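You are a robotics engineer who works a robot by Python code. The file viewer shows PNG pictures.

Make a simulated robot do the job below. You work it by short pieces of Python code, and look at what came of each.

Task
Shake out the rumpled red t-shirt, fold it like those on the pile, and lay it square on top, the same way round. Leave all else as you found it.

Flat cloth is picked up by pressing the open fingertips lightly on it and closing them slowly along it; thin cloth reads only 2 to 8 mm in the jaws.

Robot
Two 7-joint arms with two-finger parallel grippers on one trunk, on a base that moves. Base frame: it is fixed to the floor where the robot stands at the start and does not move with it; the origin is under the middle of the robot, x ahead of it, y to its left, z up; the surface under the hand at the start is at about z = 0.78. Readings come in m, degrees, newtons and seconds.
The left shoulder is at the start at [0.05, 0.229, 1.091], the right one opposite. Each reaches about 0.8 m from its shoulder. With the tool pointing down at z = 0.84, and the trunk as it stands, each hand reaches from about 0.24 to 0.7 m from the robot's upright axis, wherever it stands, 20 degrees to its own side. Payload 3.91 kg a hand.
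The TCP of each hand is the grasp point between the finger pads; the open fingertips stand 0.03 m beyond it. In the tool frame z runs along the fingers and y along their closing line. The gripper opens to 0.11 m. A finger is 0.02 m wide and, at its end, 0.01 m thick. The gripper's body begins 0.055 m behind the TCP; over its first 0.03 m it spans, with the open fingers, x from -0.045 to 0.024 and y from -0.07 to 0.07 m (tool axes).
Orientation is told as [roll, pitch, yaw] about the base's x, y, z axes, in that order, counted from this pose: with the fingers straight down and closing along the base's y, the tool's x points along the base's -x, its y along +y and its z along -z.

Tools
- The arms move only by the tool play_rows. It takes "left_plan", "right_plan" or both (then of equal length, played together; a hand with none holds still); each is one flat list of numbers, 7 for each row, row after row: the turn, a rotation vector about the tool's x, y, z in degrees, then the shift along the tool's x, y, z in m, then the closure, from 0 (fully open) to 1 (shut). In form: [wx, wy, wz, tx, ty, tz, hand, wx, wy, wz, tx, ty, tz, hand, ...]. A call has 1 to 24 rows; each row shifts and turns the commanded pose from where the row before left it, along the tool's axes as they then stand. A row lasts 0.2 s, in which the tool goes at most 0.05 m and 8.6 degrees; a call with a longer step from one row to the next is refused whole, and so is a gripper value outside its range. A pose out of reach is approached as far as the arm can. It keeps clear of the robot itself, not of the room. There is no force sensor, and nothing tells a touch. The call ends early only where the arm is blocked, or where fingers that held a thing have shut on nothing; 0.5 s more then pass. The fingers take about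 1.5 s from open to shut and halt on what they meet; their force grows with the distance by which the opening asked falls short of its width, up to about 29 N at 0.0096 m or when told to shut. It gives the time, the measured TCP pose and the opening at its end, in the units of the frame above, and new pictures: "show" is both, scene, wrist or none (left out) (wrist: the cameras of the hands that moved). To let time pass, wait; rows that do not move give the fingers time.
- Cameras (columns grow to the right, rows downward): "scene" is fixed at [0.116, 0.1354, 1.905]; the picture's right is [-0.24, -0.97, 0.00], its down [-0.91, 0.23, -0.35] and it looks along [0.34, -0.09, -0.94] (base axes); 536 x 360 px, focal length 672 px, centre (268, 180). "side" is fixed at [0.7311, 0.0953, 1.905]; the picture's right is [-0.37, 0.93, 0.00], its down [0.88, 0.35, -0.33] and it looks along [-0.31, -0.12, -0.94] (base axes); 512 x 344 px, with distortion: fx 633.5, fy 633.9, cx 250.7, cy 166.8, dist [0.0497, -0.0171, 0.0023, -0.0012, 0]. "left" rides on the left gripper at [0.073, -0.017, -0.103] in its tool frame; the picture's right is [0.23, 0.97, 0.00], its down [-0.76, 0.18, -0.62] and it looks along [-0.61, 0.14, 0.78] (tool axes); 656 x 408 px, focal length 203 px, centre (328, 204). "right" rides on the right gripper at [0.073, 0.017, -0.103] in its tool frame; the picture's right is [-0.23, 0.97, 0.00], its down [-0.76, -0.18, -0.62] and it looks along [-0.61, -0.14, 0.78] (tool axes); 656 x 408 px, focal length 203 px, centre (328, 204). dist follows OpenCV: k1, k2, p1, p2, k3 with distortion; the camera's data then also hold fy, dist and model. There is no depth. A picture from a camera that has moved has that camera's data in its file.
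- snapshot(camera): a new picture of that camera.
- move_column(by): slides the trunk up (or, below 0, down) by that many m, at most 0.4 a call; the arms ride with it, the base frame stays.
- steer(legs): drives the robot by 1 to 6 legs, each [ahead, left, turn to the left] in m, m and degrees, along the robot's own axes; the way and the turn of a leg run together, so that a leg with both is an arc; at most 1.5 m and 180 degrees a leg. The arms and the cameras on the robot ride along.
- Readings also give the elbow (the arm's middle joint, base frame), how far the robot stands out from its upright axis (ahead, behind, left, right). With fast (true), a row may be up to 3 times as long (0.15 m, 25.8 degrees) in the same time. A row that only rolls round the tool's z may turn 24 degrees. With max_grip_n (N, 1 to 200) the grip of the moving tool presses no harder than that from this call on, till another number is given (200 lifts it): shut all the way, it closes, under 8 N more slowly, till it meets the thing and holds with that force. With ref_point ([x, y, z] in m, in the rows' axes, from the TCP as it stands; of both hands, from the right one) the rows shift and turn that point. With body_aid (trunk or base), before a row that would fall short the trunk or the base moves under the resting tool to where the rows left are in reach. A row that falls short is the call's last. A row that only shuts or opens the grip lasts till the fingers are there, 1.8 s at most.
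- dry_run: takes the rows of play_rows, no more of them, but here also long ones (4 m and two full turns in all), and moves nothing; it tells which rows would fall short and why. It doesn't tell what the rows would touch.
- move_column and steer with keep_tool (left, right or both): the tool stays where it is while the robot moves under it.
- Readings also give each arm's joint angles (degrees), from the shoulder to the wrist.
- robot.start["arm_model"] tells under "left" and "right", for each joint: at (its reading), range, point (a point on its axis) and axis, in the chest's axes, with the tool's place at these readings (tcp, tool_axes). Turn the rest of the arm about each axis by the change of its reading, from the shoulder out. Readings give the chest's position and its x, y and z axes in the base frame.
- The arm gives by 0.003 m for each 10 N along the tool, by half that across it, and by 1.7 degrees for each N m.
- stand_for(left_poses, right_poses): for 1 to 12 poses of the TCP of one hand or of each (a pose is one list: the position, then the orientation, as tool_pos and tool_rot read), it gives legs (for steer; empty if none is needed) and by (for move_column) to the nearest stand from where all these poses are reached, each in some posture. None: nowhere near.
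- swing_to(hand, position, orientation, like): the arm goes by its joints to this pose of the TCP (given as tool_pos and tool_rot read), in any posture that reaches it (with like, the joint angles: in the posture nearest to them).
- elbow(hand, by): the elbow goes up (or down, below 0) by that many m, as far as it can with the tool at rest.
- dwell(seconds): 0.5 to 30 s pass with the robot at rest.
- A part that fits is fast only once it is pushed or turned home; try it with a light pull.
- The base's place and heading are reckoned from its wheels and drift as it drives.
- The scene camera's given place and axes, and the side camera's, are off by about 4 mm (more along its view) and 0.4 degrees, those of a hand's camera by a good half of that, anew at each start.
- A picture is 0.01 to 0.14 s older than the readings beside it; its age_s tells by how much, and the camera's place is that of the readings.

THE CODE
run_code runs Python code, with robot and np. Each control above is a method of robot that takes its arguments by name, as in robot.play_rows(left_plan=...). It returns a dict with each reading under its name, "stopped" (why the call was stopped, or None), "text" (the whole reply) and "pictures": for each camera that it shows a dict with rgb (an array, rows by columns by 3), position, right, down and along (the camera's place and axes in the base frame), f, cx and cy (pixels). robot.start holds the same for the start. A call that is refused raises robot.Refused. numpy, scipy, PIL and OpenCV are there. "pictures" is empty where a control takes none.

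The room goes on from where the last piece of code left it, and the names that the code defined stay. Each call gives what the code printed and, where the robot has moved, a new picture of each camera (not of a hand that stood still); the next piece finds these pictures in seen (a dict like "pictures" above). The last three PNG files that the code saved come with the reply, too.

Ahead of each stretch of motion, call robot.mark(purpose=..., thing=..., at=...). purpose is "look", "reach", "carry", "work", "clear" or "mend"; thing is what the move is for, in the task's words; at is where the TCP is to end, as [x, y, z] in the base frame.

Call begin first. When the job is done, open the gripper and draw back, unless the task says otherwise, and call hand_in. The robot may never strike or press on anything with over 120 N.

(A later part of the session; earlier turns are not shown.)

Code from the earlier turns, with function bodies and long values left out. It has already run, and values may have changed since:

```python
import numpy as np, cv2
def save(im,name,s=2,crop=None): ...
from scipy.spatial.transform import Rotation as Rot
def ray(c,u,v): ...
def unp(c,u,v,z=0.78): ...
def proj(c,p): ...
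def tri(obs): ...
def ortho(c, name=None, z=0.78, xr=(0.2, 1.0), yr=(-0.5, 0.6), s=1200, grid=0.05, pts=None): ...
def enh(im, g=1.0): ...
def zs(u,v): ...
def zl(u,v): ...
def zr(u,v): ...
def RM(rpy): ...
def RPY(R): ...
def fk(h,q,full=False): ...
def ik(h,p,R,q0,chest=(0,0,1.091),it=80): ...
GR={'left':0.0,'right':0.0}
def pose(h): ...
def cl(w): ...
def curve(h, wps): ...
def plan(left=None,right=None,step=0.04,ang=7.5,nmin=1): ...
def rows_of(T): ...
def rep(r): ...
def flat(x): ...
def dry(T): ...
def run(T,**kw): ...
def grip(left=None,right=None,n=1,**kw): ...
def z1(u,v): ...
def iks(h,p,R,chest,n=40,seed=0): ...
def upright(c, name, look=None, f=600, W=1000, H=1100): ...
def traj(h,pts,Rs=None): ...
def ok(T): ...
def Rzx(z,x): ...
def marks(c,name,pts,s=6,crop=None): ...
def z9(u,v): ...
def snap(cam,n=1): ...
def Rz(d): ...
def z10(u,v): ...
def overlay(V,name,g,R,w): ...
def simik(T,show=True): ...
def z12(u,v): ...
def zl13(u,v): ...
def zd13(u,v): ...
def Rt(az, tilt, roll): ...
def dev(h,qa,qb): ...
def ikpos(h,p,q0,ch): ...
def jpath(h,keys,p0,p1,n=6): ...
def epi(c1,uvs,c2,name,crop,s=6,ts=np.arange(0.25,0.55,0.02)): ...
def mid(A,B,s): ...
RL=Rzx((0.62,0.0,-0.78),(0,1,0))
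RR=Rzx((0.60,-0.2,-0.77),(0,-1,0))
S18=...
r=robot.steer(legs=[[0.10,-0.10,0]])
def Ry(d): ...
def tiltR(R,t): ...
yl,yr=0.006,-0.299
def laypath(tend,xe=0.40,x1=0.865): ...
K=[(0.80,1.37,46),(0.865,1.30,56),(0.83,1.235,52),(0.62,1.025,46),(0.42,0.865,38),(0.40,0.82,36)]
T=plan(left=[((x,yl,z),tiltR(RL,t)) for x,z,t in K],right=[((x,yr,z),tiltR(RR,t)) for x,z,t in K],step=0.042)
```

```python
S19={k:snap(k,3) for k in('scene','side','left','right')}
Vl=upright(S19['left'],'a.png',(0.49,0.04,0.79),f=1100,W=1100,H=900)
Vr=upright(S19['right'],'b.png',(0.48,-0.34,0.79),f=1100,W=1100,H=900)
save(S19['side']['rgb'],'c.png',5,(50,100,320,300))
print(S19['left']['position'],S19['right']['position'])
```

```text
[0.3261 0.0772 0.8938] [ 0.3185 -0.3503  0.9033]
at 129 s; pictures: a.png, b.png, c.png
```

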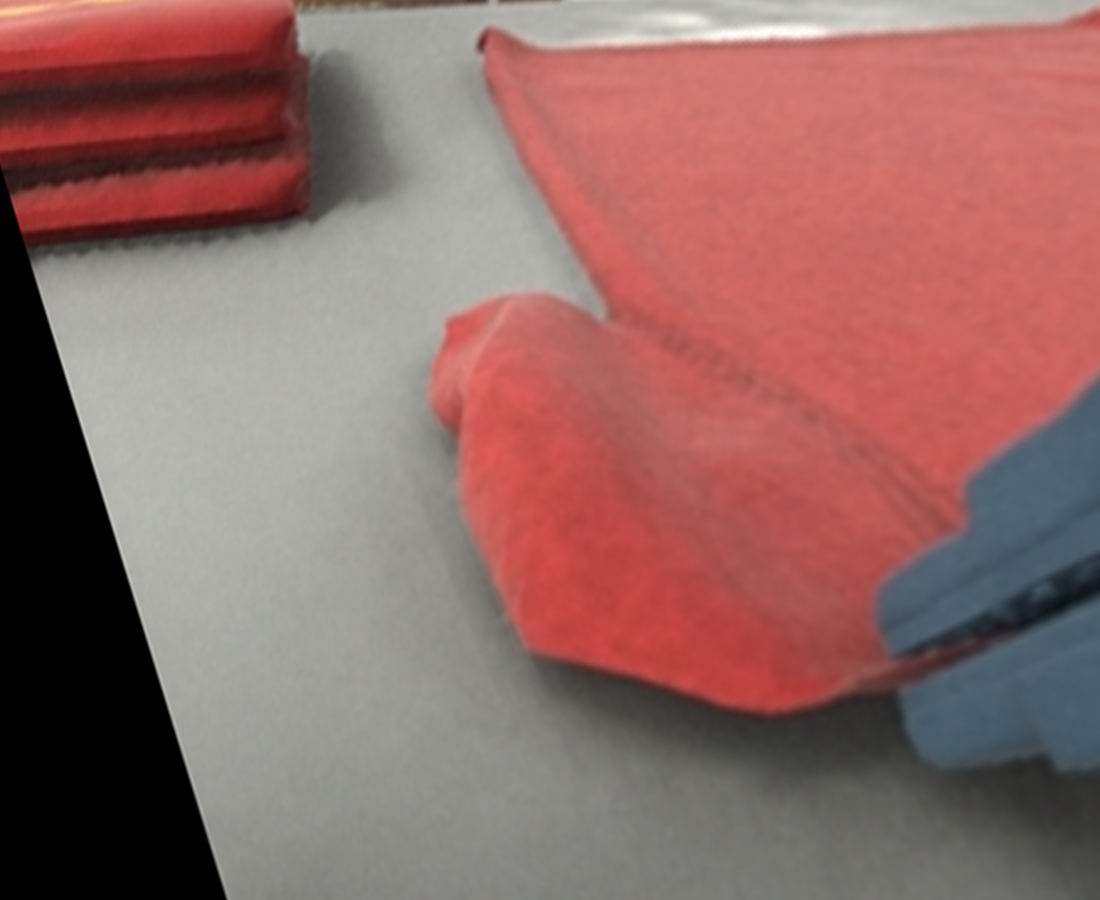

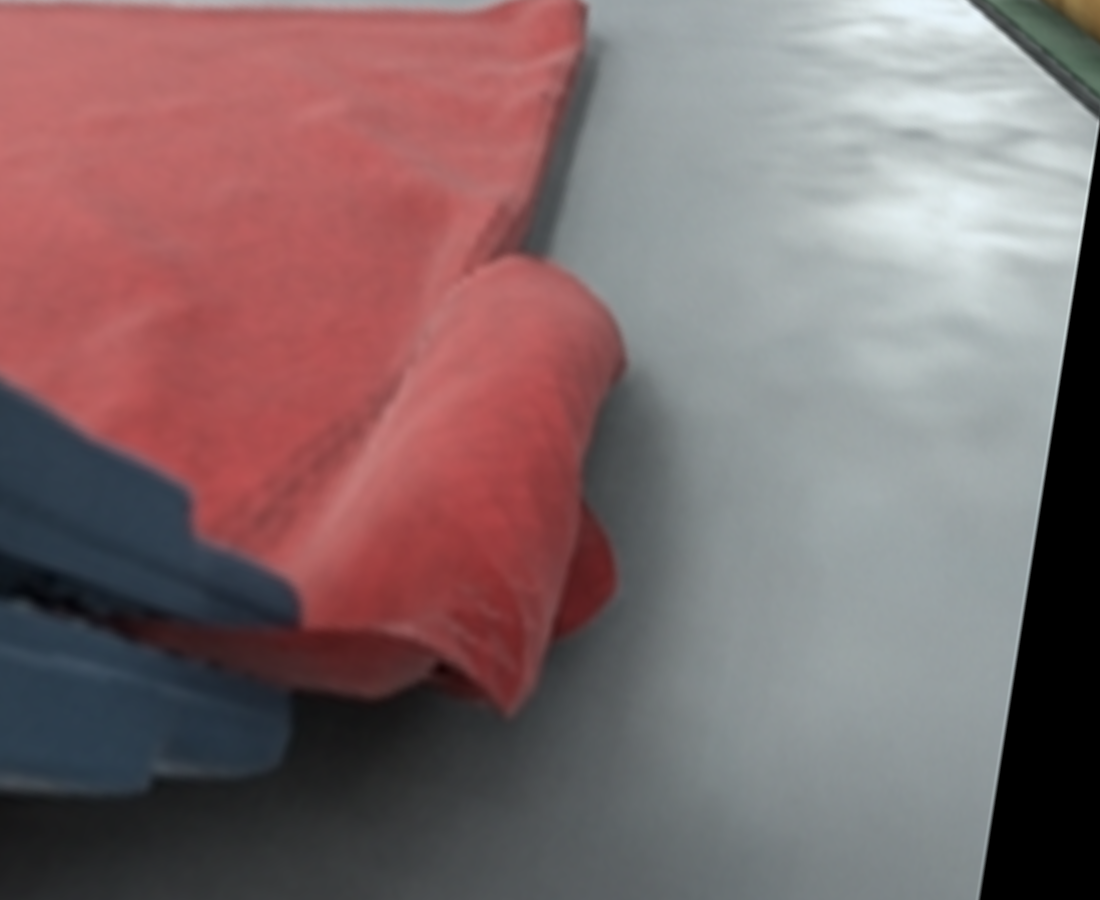

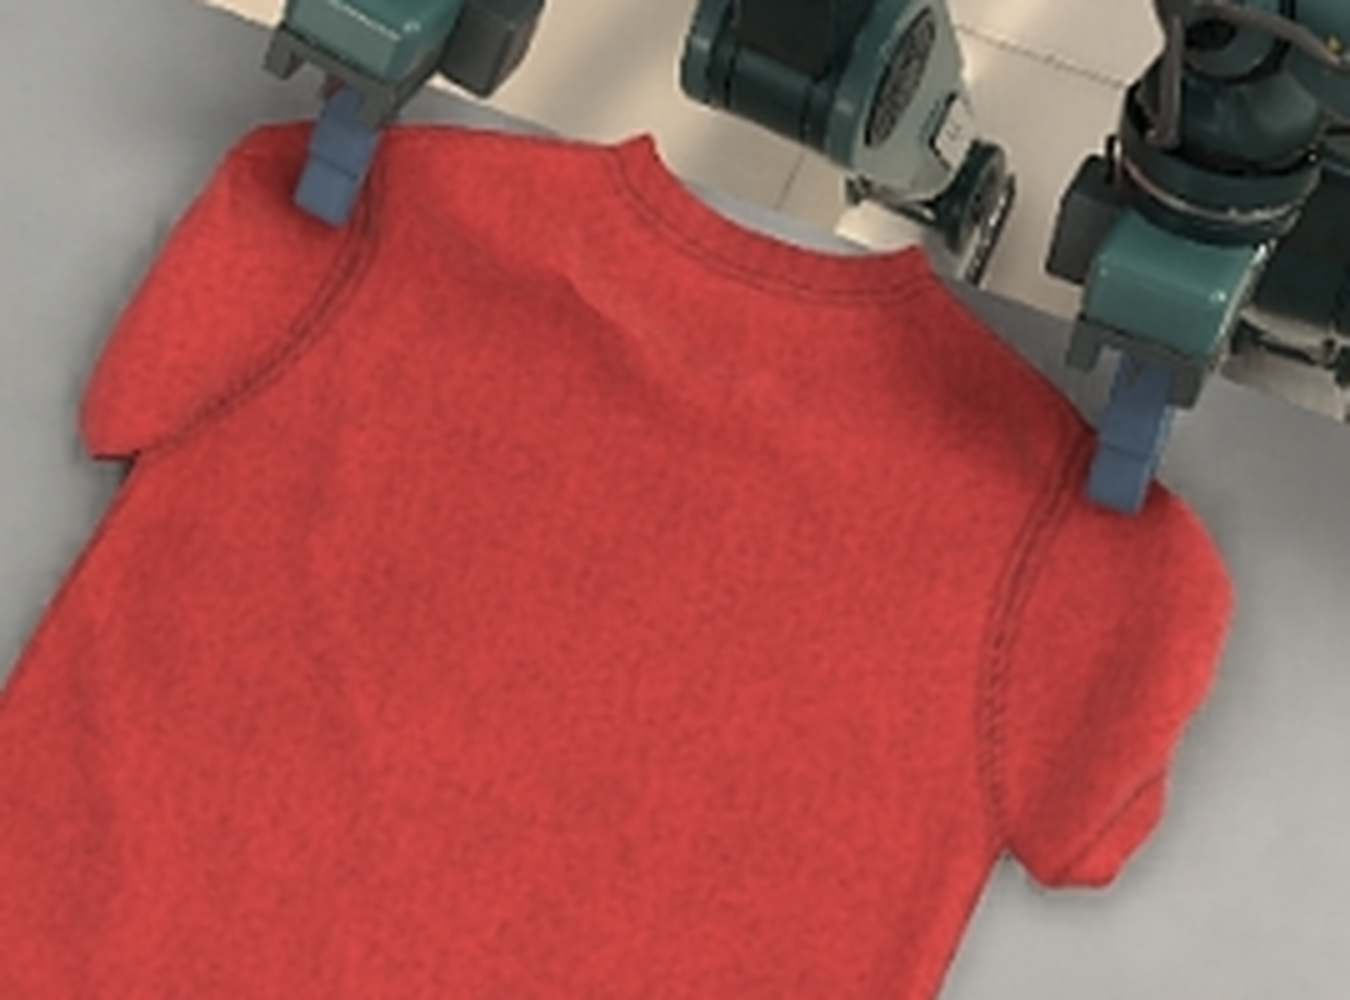

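```python
save(S18['side']['rgb'],'a.png',5,(240,0,440,80));save(S19['side']['rgb'],'b.png',5,(160,0,400,130))
ortho(S19['left'],'c.png',z=0.785,xr=(0.35,0.95),yr=(-0.4,0.3),s=1500)
```

```text
at 129 s; pictures: a.png, b.png, c.png
```

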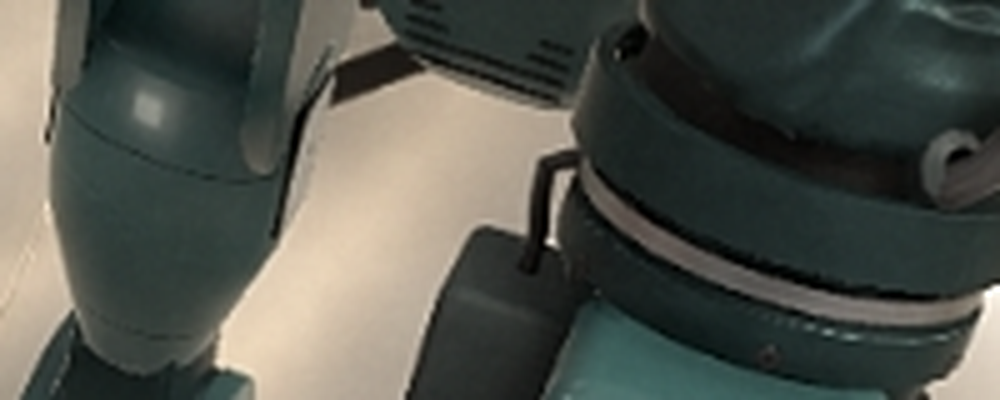

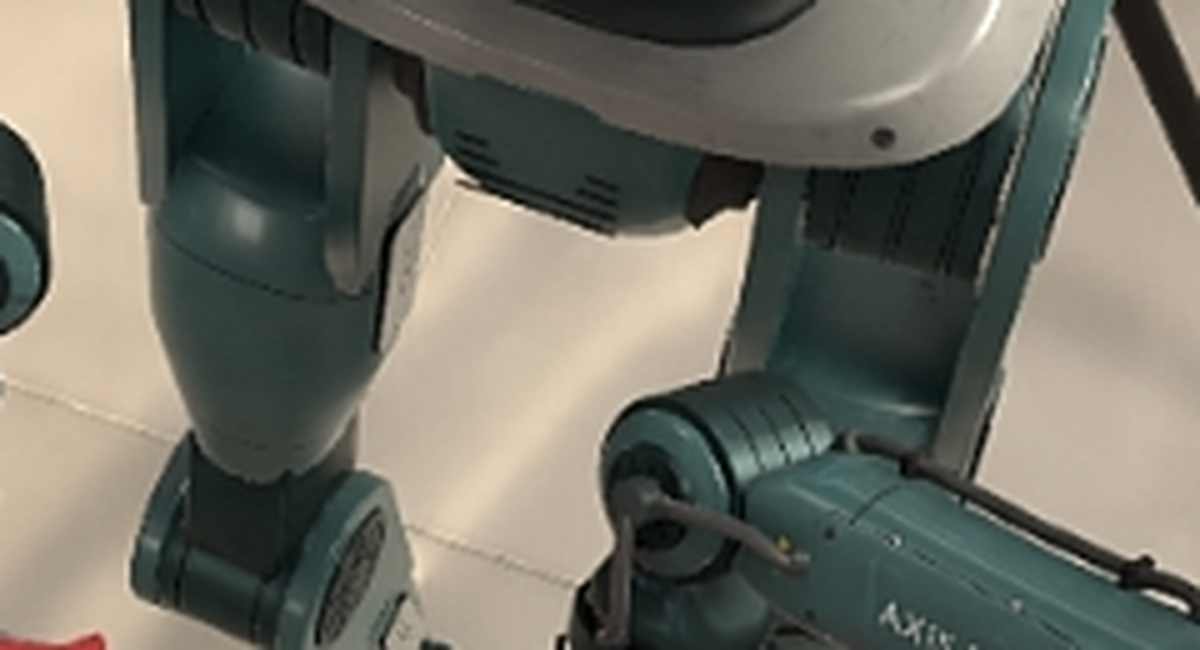

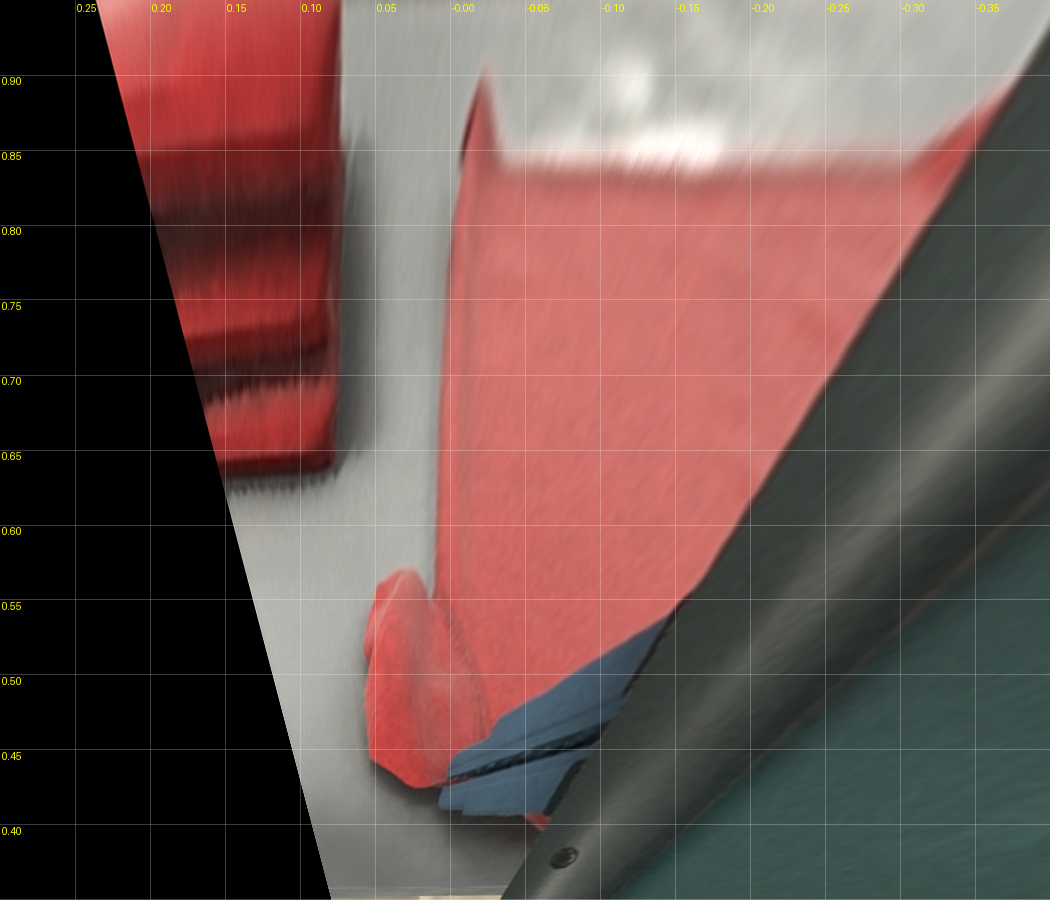

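```python
c=dict(S19['side']);c['position']=c['position']-np.array([0.1025,-0.1035,0])
print('pelvis',tri([(S18['side'],240+540/5,102/5),(c,160+600/5,232/5)]))
print('belly',[ (unp(S19['side'],160+720/5,152/5,z)-[0.1025,-0.1035,0]).round(3) for z in(0.9,1.0,1.1)])
def reach(h,p,R,chest):
    best=None
    for q0 in([90,15,-100,60,95,-70,30],[90,40,-100,100,90,-80,60]):
        q,e=ik(h,p,R,q0,np.array(chest),120)
        if best is None or e<best[1]:best=(q.round(0),round(e,3))
    return best
for chest in [(0.16,-0.05,1.05),(0.16,-0.05,1.0),(0.17,-0.03,1.05),(0.15,0.0,1.05)]:
    print(chest)
    for tl in(15,25,35):print('  R hem',tl,reach('right',(0.805-0.03*np.sin(np.radians(tl)),-0.008,0.81),RM((0,-tl,0)),chest))
    print('  R end',reach('right',(0.80,-0.15,0.82),Rzx((0.35,0.7,-0.62),(-1,0,0)),chest))
    print('  L slv',reach('left',(0.48,0.04,0.81),RM((0,0,0)),chest),reach('left',(0.48,-0.16,0.82),RM((0,0,0)),chest))
```

```text
pelvis (array([0.03191037, 0.02002395, 0.82513463]), [0.0001, 0.0001])
belly [array([0.027, 0.061, 0.9  ]), array([0.087, 0.075, 1.   ]), array([0.146, 0.089, 1.1  ])]
(0.16, -0.05, 1.05)
  R hem 15 (array([  87.,  -15., -103.,   24.,   90.,  -71.,   41.]), 0.0)
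  R hem 25 (array([  90.,   -6., -108.,   48.,   80.,  -63.,   60.]), 0.0)
  R hem 35 (array([  92.,   -2., -112.,   60.,   67.,  -59.,   76.]), 0.0)
  R end (array([ 73.,  32., -80.,  65., 113., -43.,  24.]), 0.0)
  L slv (array([  97.,   33., -108.,  127.,   86.,  -75.,   94.]), 0.0) (array([  95.,   -5., -101.,   97.,   94.,  -78.,  101.]), 0.0)
(0.16, -0.05, 1.0)
  R hem 15 (array([  92.,  -14., -102.,   27.,   92.,  -75.,   42.]), 0.0)
  R hem 25 (array([  95.,   -5., -105.,   50.,   83.,  -67.,   59.]), 0.0)
  R hem 35 (array([  97.,   -1., -109.,   62.,   71.,  -62.,   73.]), 0.0)
  R end (array([ 78.,  34., -81.,  68., 112., -46.,  30.]), 0.0)
  L slv (array([ 103.,   34., -103.,  128.,   95.,  -79.,   92.]), 0.0) (array([101.,  -4., -97.,  97., 100., -81., 100.]), 0.0)
(0.17, -0.03, 1.05)
  R hem 15 (array([  89.,   -6., -104.,   40.,   89.,  -70.,   48.]), 0.0)
  R hem 25 (array([  92.,   -1., -108.,   56.,   79.,  -63.,   64.]), 0.0)
  R hem 35 (array([  93.,    2., -112.,   67.,   65.,  -59.,   79.]), 0.0)
  R end (array([ 72.,  36., -81.,  69., 114., -43.,  24.]), 0.0)
  L slv (array([  97.,   28., -107.,  127.,   86.,  -75.,   98.]), 0.0) (array([  95.,   -9., -101.,   94.,   94.,  -78.,  102.]), 0.0)
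(0.15, 0.0, 1.05)
  R hem 15 (array([  88.,   -5., -104.,   35.,   90.,  -70.,   42.]), 0.0)
  R hem 25 (array([  91.,    2., -108.,   54.,   80.,  -62.,   58.]), 0.0)
  R hem 35 (array([  93.,    5., -112.,   66.,   66.,  -57.,   74.]), 0.0)
  R end (array([ 72.,  35., -78.,  60., 118., -48.,  16.]), 0.0)
  L slv (array([  96.,   23., -106.,  120.,   88.,  -75.,   96.]), 0.0) (array([  94.,  -14., -101.,   84.,   95.,  -79.,   97.]), 0.0)
at 129 s; pictures: none, as the robot has not moved
```

```python
RL2=tiltR(RL,46);RR2=tiltR(Rzx((0.62,0,-0.78),(0,-1,0)),46)
robot.mark(purpose='work',thing='sleeves of the red t-shirt: sweep them out flat',at=[0.465,0.135,0.84])
grip(left=cl(0.016),right=cl(0.016))
T=plan(left=[((0.412,0.022,0.826),RL2,cl(0.03)),((0.44,0.06,0.828),RL2,cl(0.036)),((0.462,0.135,0.836),RL2,cl(0.036))],
       right=[((0.409,-0.317,0.826),RR2,cl(0.03)),((0.432,-0.355,0.828),RR2,cl(0.036)),((0.447,-0.432,0.836),RR2,cl(0.036))],step=0.015,ang=4)
if ok(T):
    run(T)
    S20={k:snap(k,2) for k in('scene','side','left','right')}
    ortho(S20['side'],'a.png',z=0.785,xr=(0.25,0.85),yr=(-0.55,0.25),s=1500)
```

```text
t 129.2 stopped None base [0.1023, -0.1053, 0.2] chest [0.1024, -0.1033, 1.2726]
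  left [0.4007, 0.0055, 0.82] [36.2, 0.1, -89.8] w 0.0162 q [55.1, 29.0, -124.7, 117.6, 0.5, -83.6, 29.8]
  right [0.4003, -0.2999, 0.8202] [-35.7, 9.3, 83.6] w 0.0157 q [56.9, 38.7, -127.1, 120.2, 2.2, -86.8, 27.9]
13 rows: every row is in reach
t 132.9 stopped None base [0.1023, -0.1053, 0.2] chest [0.1024, -0.1032, 1.2721]
  left [0.4628, 0.1347, 0.8353] [45.6, -0.1, -90.2] w 0.0353 q [56.8, 54.6, -122.5, 117.6, -17.2, -64.5, 26.3]
  right [0.4461, -0.4317, 0.8362] [-46.4, 0.0, 89.5] w 0.0367 q [54.2, 70.3, -121.5, 116.3, -28.4, -51.4, 30.1]
  err left [ 0.0008 -0.0003 -0.0007]
  err right [-0.0009  0.0003  0.0002]
at 133 s; pictures: scene, right, left, side, a.png
```

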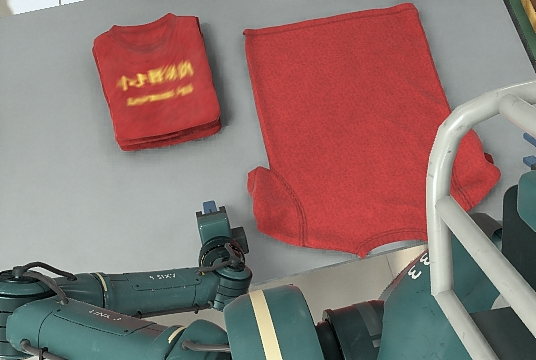

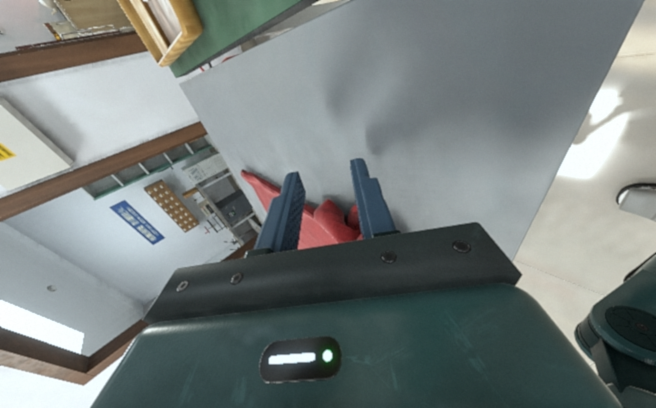

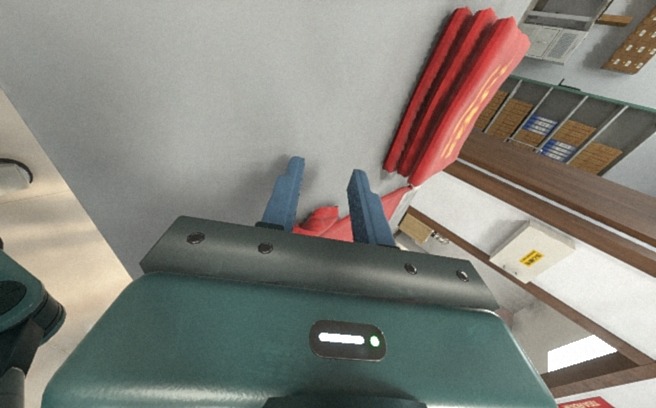

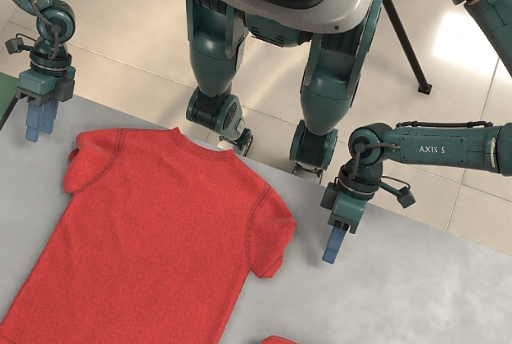

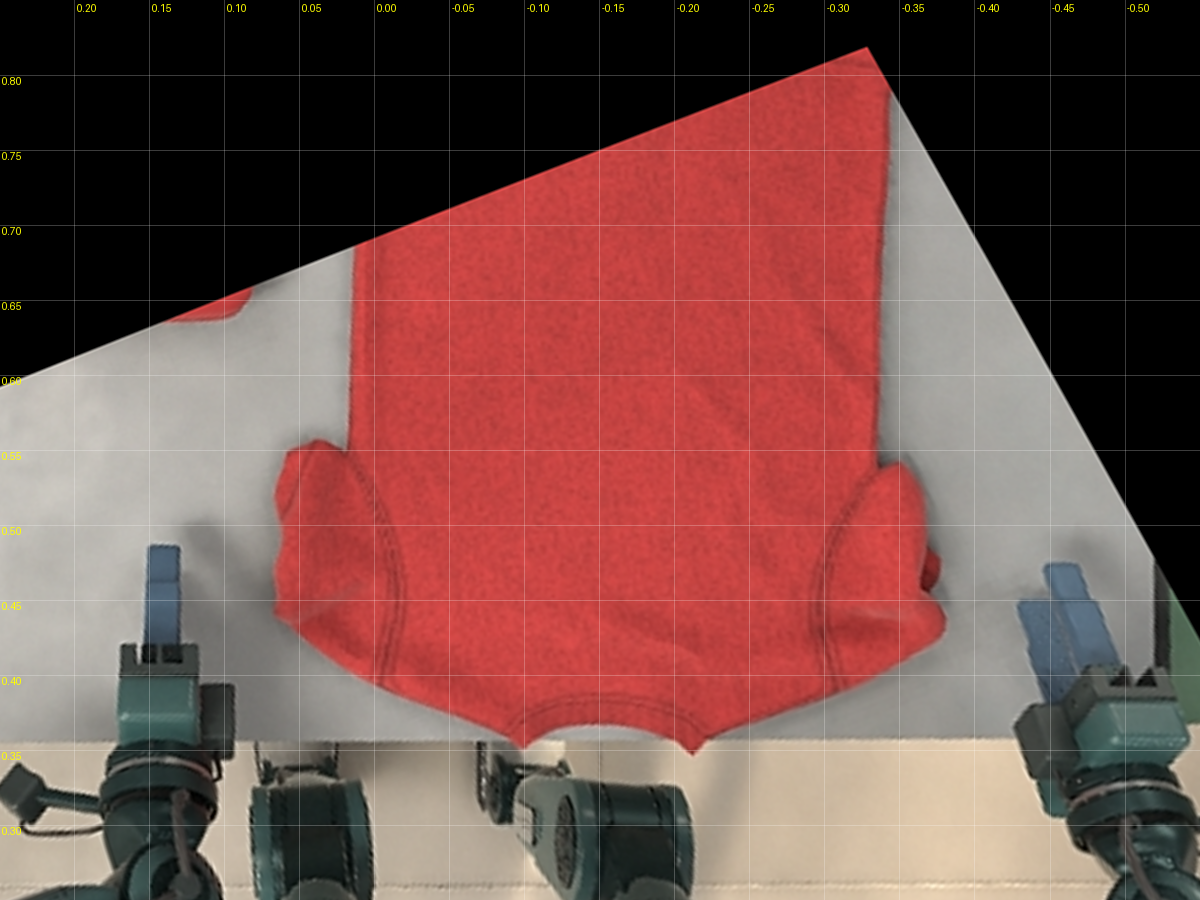

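```python
RLs=RM((0,0,-3));RRh=RM((0,-25,-3))
T=plan(left=[((0.45,0.11,0.92),mid(pose('left')[1],RLs,0.3),cl(0.05)),((0.417,-0.018,1.10),RLs,cl(0.07))],
       right=[((0.49,-0.39,0.93),mid(pose('right')[1],RRh,0.3),cl(0.04)),((0.727,-0.07,1.09),RRh,cl(0.04))],step=0.045,ang=8)
if ok(T):
    robot.mark(purpose='reach',thing='left sleeve and left hem corner of the red t-shirt',at=[0.79,-0.01,0.89])
    run(T)
    r=robot.steer(legs=[[0.063,0.06,0]]);rep(r);print(r['text'][:300])
    if not r['stopped']:
        r=robot.move_column(by=-0.20);rep(r)
    S21={k:snap(k,2) for k in('scene','side','left','right')}
    ortho(S21['left'],'a.png',z=0.795,xr=(0.36,0.64),yr=(-0.12,0.2),s=3500,grid=0.02)
    ortho(S21['right'],'b.png',z=0.785,xr=(0.68,0.96),yr=(-0.18,0.14),s=3500,grid=0.02)
```

```text
15 rows: every row is in reach
t 136.8 stopped None base [0.1023, -0.1053, 0.2] chest [0.1024, -0.1033, 1.2722]
  left [0.4158, -0.018, 1.1002] [0.2, 0.0, -3.1] w 0.0703 q [83.0, 33.1, -79.2, 128.6, 89.7, -99.3, 91.9]
  right [0.7266, -0.0685, 1.0883] [-0.3, -24.8, -2.6] w 0.0395 q [84.1, -2.7, -80.7, 53.3, 58.3, -81.1, 58.7]
  err left [-0.0012  0.      0.0002]
  err right [-0.0004  0.0015 -0.0017]
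t 138.4 stopped None base [0.1681, -0.0413, 0.2] chest [0.1675, -0.0423, 1.2721]
  left [0.4804, 0.0436, 1.1] [0.2, 0.0, -3.0] w 0.0703 q [83.0, 33.1, -79.2, 128.6, 89.7, -99.3, 91.9]
  right [0.7918, -0.0068, 1.0879] [-0.4, -24.8, -2.5] w 0.0395 q [84.0, -2.6, -80.7, 53.4, 58.3, -81.1, 58.7]
t: 138.4
left_tool_pos: [0.4804, 0.0436, 1.1]
left_tool_rot: [0.2, 0.0, -3.0]
left_grip_width: 0.0703
left_joint angles: [83.0, 33.1, -79.2, 128.6, 89.7, -99.3, 91.9]
left_elbow: [0.486, 0.339, 1.2431]
right_tool_pos: [0.7918, -0.0068, 1.0879]
right_tool_rot: [-0.4, -24.8, -2.5]
right_grip_width: 0.
t 141.4 stopped None base [0.1683, -0.041, 0.2] chest [0.1676, -0.0423, 1.0743]
  left [0.4804, 0.0436, 0.9006] [0.2, -0.1, -3.0] w 0.0703 q [82.5, 33.1, -79.1, 128.7, 89.3, -99.4, 91.9]
  right [0.7918, -0.0074, 0.8888] [-0.4, -24.8, -2.5] w 0.0395 q [83.7, -2.6, -80.5, 53.3, 57.9, -81.1, 58.6]
at 141 s; pictures: scene, right, left, side, a.png, b.png
```

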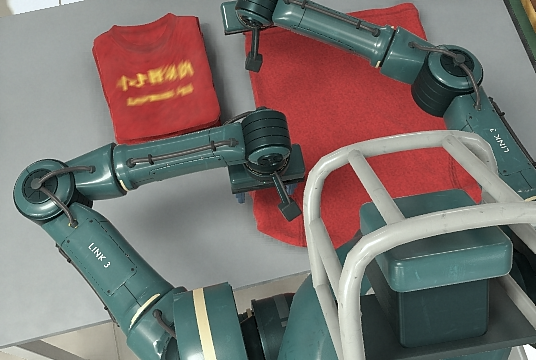

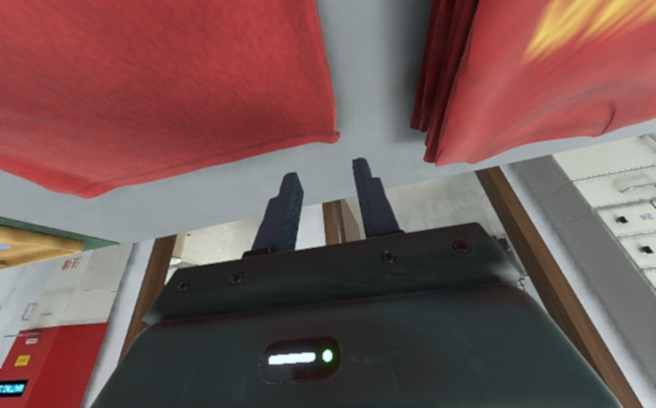

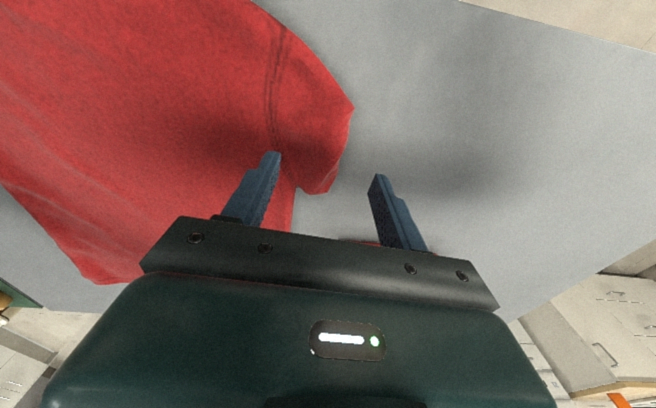

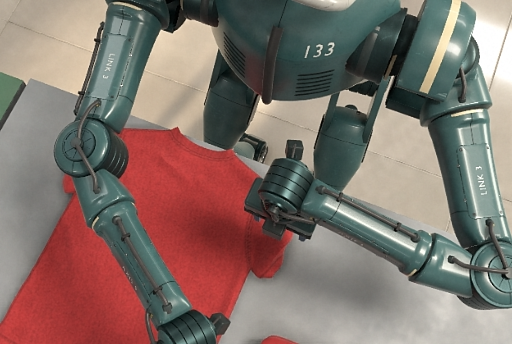

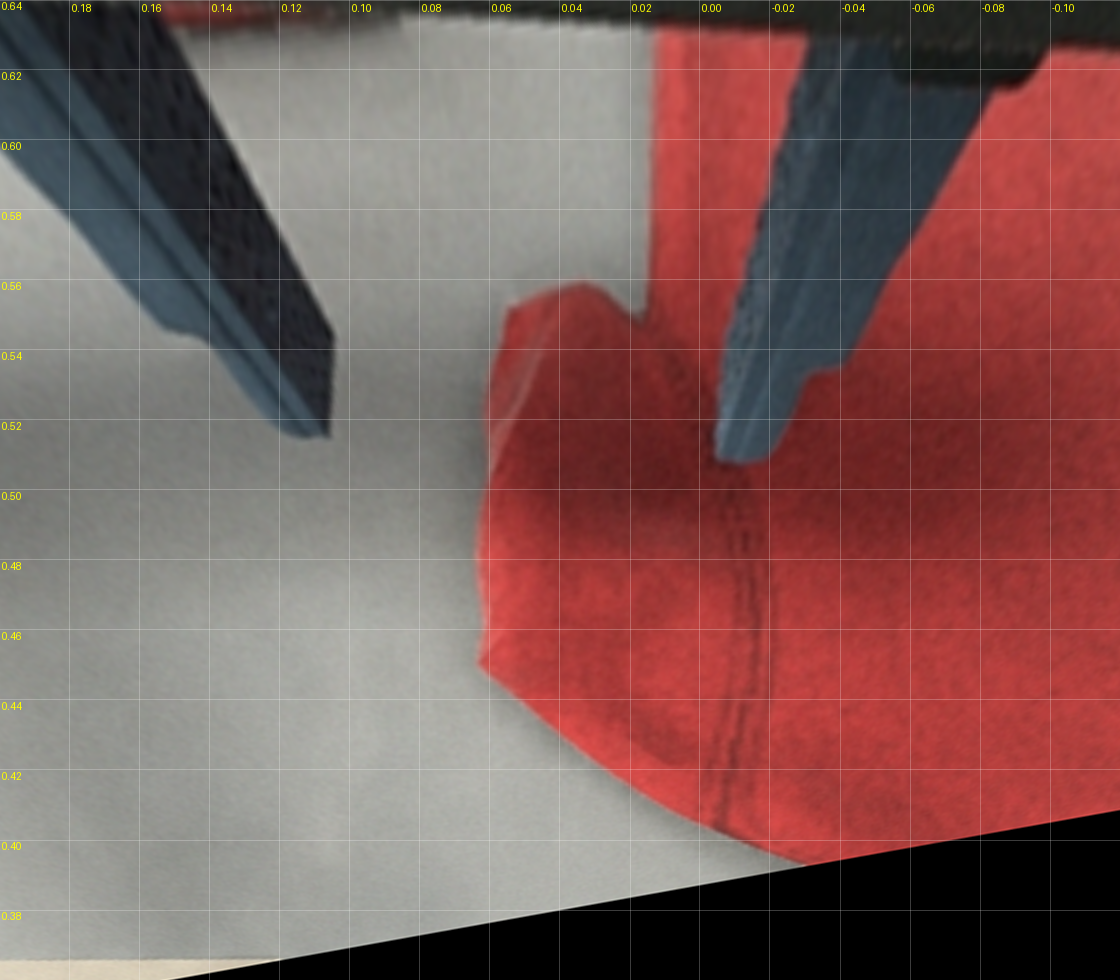

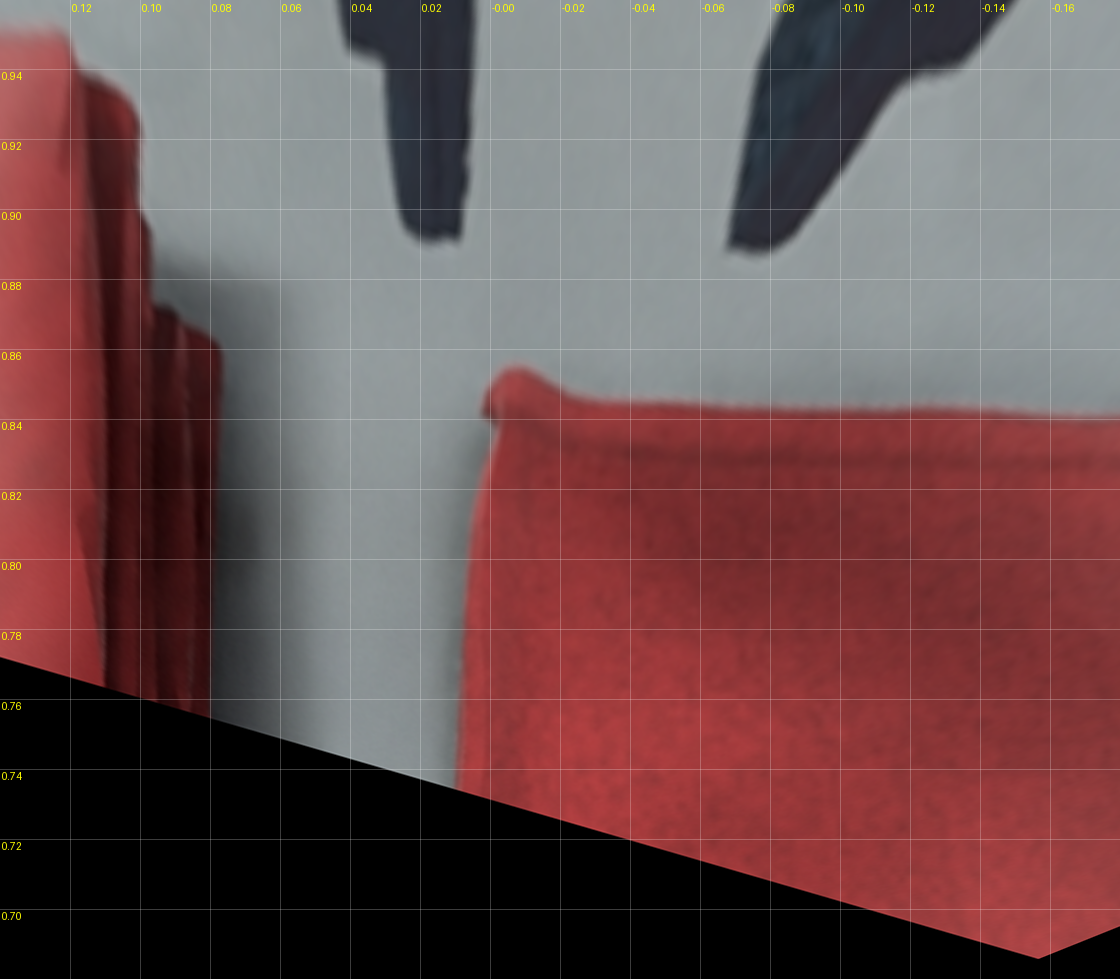

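```python
def tip2tcp(t,R):return np.array(t,float)-0.03*R[:,2]
def Rx(d):return Rot.from_euler('x',d,degrees=True).as_matrix()
RLs=RM((0,0,-3));RRh=Rx(-3)@RM((0,-22,-3))
tL=np.array([0.482,0.058,0.781]);tR=np.array([0.815,-0.002,0.785])
wL,wR=0.046,0.036
T=plan(left=[(tip2tcp(tL+[0,0,0.035],RLs),RLs,cl(wL)),(tip2tcp(tL,RLs),)],right=[(tip2tcp(tR+[0,0,0.035],RRh),RRh,cl(wR)),(tip2tcp(tR,RRh),)],step=0.015)
if ok(T):
    robot.mark(purpose='reach',thing='left sleeve and left hem corner of the red t-shirt',at=list(tip2tcp(tR,RRh)))
    run(T)
    S22={k:snap(k,1) for k in('left','right')}
    save(S22['left']['rgb'],'a.png',4,(200,40,460,250));save(S22['right']['rgb'],'b.png',4,(200,40,460,250))
```

```text
7 rows: every row is in reach
t 144.0 stopped None base [0.1683, -0.041, 0.2] chest [0.1667, -0.0421, 1.0744]
  left [0.4822, 0.0577, 0.8157] [-0.4, -0.1, -3.1] w 0.0448 q [72.6, 37.3, -87.1, 128.2, 74.4, -92.1, 87.1]
  right [0.8039, -0.0002, 0.8127] [-3.1, -22.1, -1.5] w 0.0367 q [77.9, -11.8, -81.9, 34.1, 55.7, -73.8, 51.2]
  err left [ 0.0002 -0.0003  0.0047]
  err right [ 0.0001 -0.0002 -0.    ]
at 144 s; pictures: scene, right, left, side, a.png, b.png
```

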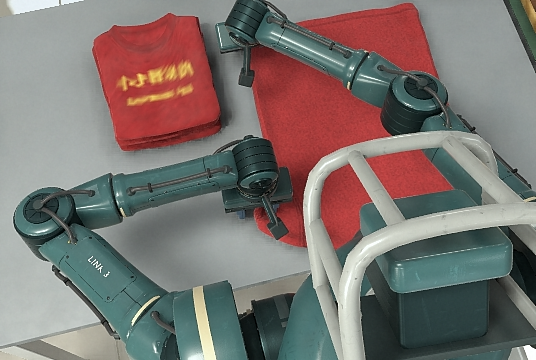

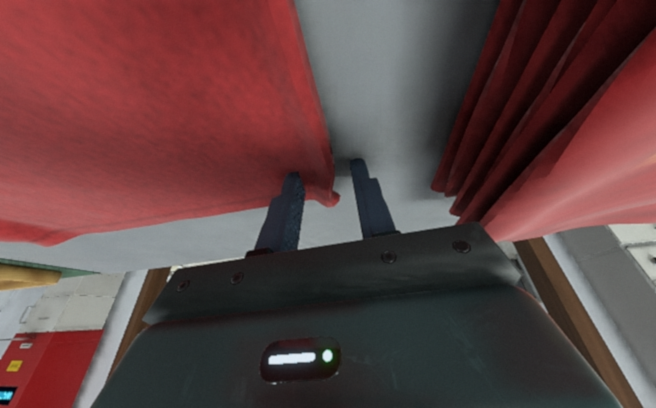

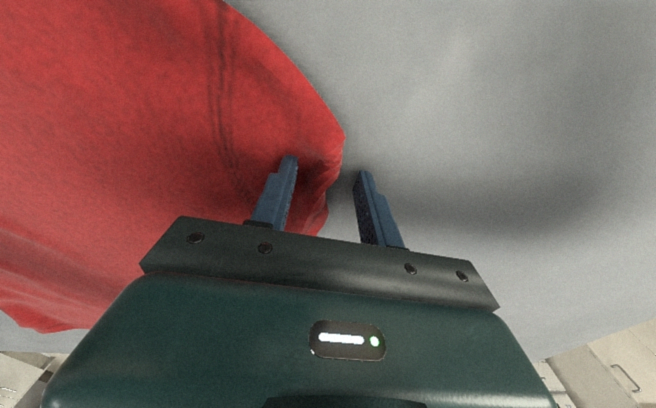

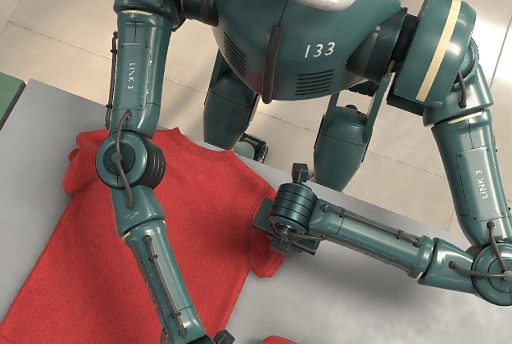

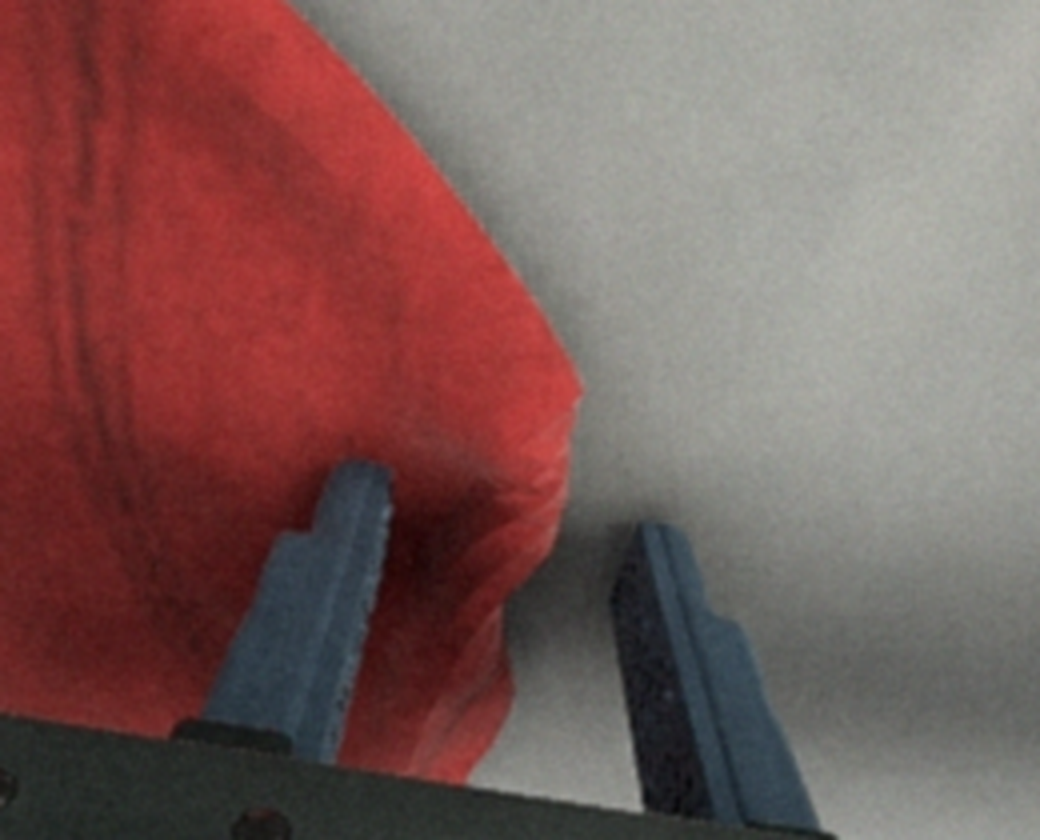

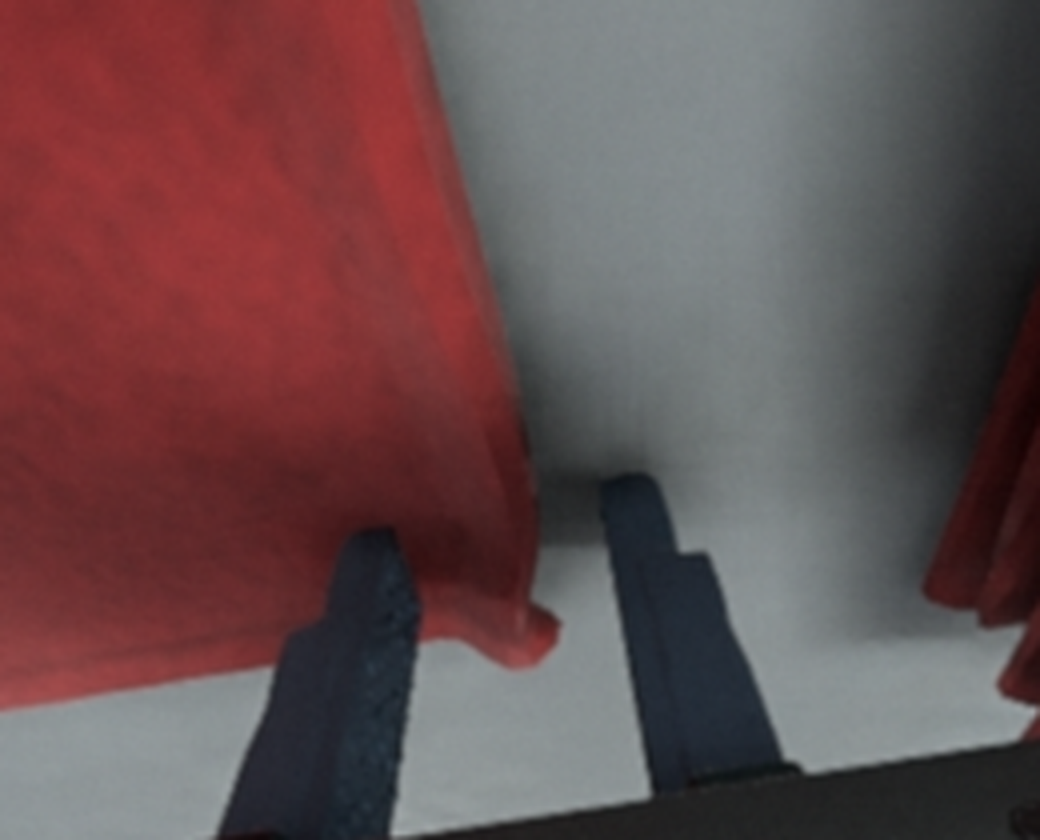

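```python
def pinch(spec,n=6):
    # spec: hand -> (shift vector over the closing, dz at the start)
    T={}
    for h,(sh,dz) in spec.items():
        p0,R=pose(h);s=np.r_[0,0,np.linspace(0,1,n+1)[1:],1,1,1]
        p=p0+s[:,None]*np.array(sh);p[1:,2]+=dz
        g=GR[h]+(1-GR[h])*s
        T[h]=(p,np.array([R]*len(s)),g)
    return run(T)
pinch({'left':(-0.020*RLs[:,1],0.001),'right':(-0.016*RM((0,0,-3))[:,1],-0.003)})
S23={k:snap(k,1) for k in('left','right')}
save(S23['left']['rgb'],'a.png',4,(200,40,460,250));save(S23['right']['rgb'],'b.png',4,(200,40,460,250))
```

```text
t 146.0 stopped None base [0.1683, -0.041, 0.2] chest [0.1663, -0.042, 1.0744]
  left [0.4808, 0.0391, 0.8161] [-0.2, -0.2, -2.8] w 0.0039 q [72.5, 33.2, -87.1, 126.6, 74.1, -93.0, 89.7]
  right [0.8025, -0.0149, 0.8128] [-3.2, -22.5, -1.6] w 0.0025 q [77.3, -7.6, -82.0, 40.4, 54.9, -74.9, 53.0]
  err left [-0.0004  0.0014 -0.0006]
  err right [-0.0006  0.0013  0.0031]
at 146 s; pictures: scene, right, left, side, a.png, b.png
```

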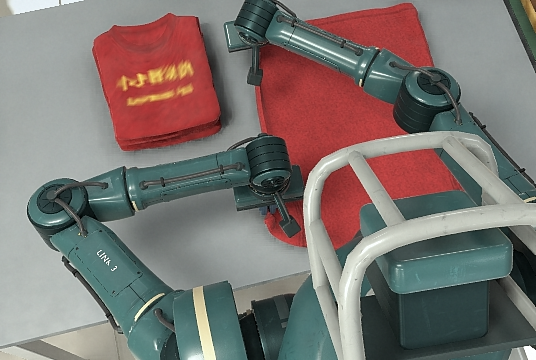

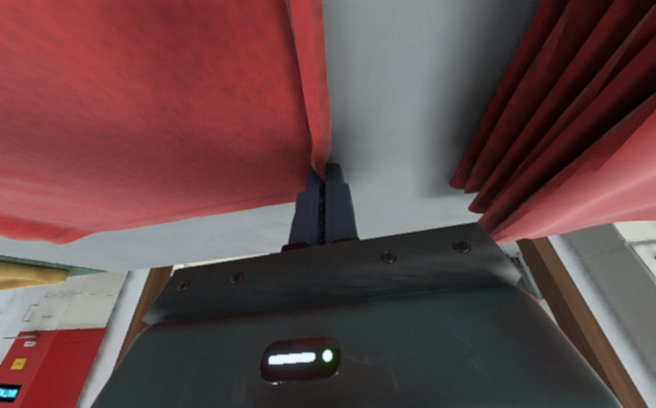

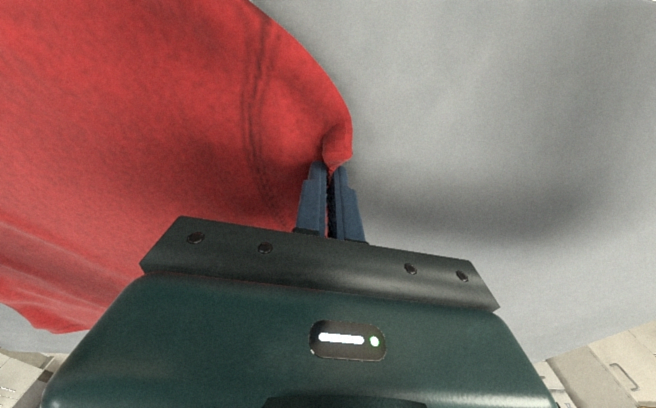

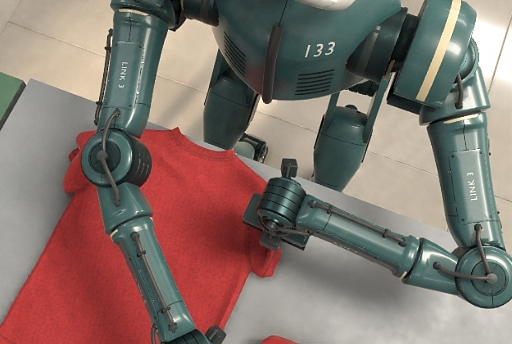

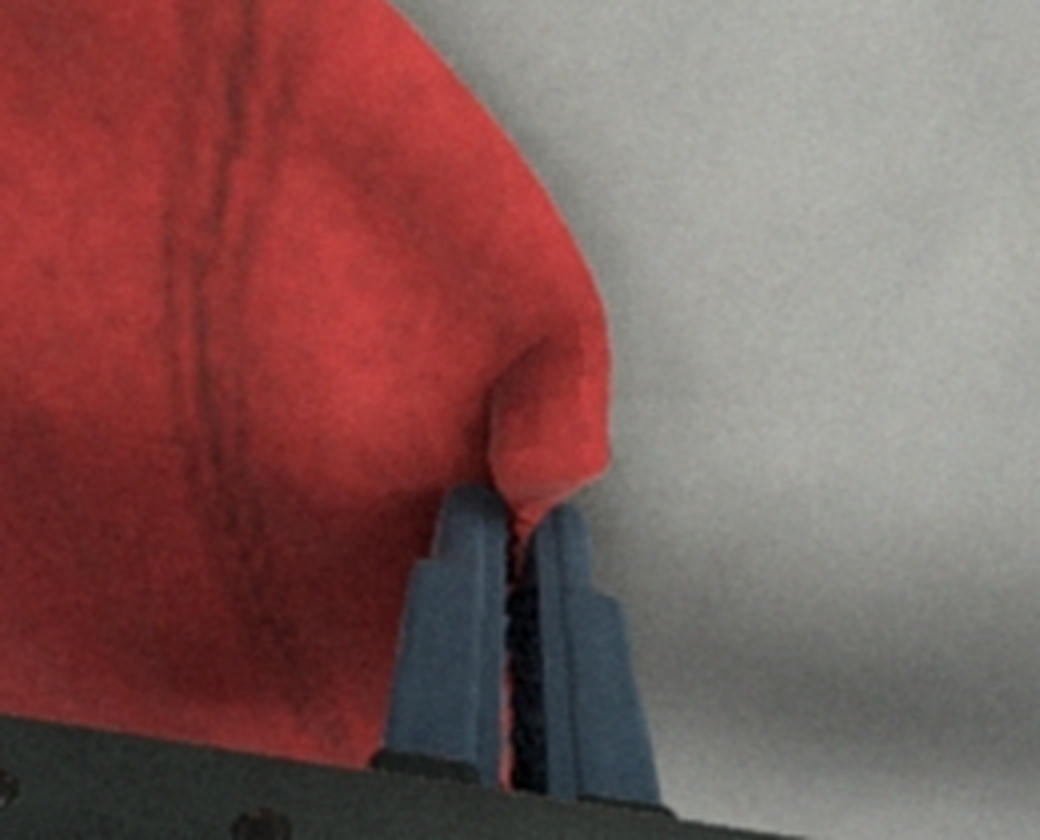

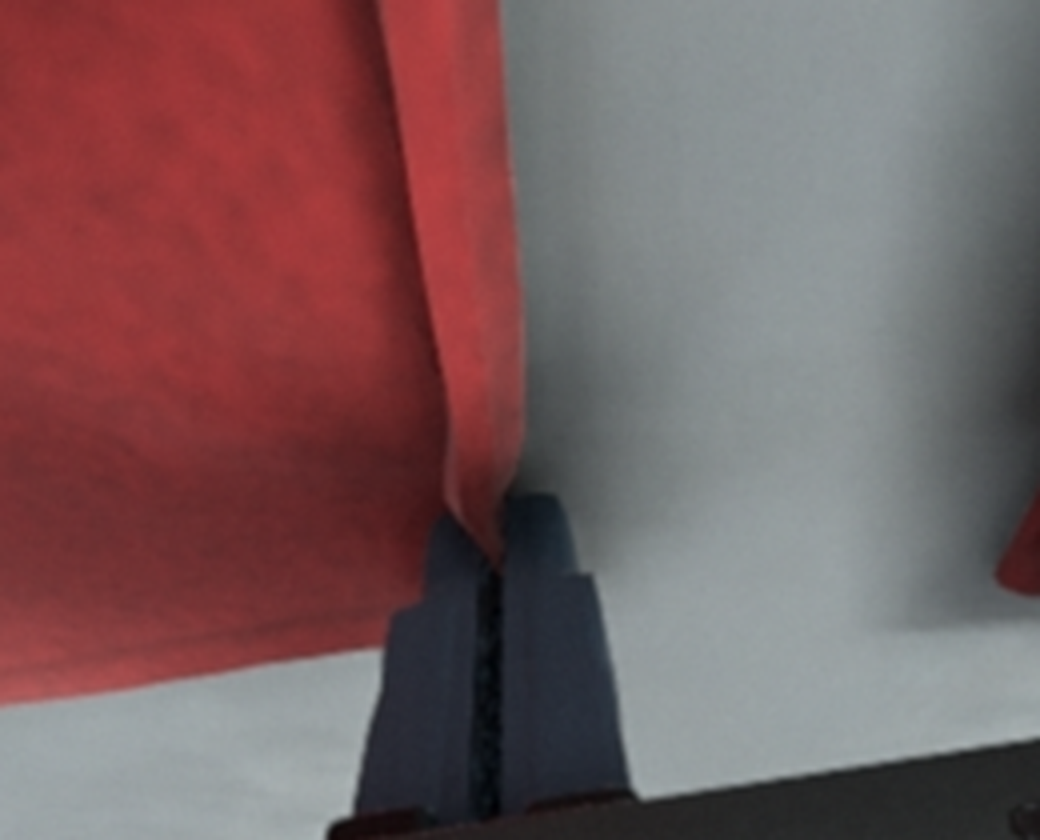

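```python
def arc(h,tend,H,Rend,n=12,t0=0.15):
    p0,Ra=pose(h);a=p0+0.03*Ra[:,2];b=np.array(tend,float);w=[]
    for i in range(1,n+1):
        th=np.pi*i/n;f=(1-np.cos(th))/2
        t=a+(b-a)*f;t[2]+=H*np.sin(th)
        s=np.clip((i/n-t0)/(1-t0),0,1);R=mid(Ra,Rend,s*s*(3-2*s)*0.5+s*0.5)
        w.append((tip2tcp(t,R),R))
    return w
pl,Rl=pose('left');pr,Rr=pose('right')
T=plan(left=arc('left',(0.472,-0.143,0.80),0.072,Rx(25)@Rl),right=arc('right',(0.809,-0.126,0.803),0.038,Rx(52)@Rr),step=0.018,ang=5)
print((Rx(52)@Rr)[:,2]);simik(T,False)['left'][-1]
if ok(T):
    robot.mark(purpose='work',thing='fold the left side of the red t-shirt over its back',at=list(T['left'][0][-1]))
    run(T)
    S24={k:snap(k,2) for k in('scene','side','left','right')}
    ortho(S24['scene'],'a.png',z=0.79,xr=(0.3,0.95),yr=(-0.45,0.2),s=1700);ortho(S24['side'],'b.png',z=0.79,xr=(0.3,0.95),yr=(-0.45,0.2),s=1700)
```

```text
[ 0.38037914  0.68596991 -0.62028783]
15 rows: every row is in reach
t 149.5 stopped None base [0.1683, -0.041, 0.2] chest [0.1675, -0.0422, 1.0706]
  left [0.4714, -0.1565, 0.8221] [24.8, 1.2, -2.9] w 0.0039 q [88.0, -21.2, -102.5, 78.0, 94.5, -102.6, 96.2]
  right [0.7978, -0.1485, 0.8179] [50.6, -12.0, -19.2] w 0.0025 q [56.7, 29.8, -55.3, 68.9, 89.7, -51.2, 32.1]
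  err left [-0.0005 -0.0009 -0.0051]
  err right [ 0.0002 -0.0019 -0.0037]
at 150 s; pictures: scene, right, left, side, a.png, b.png
```

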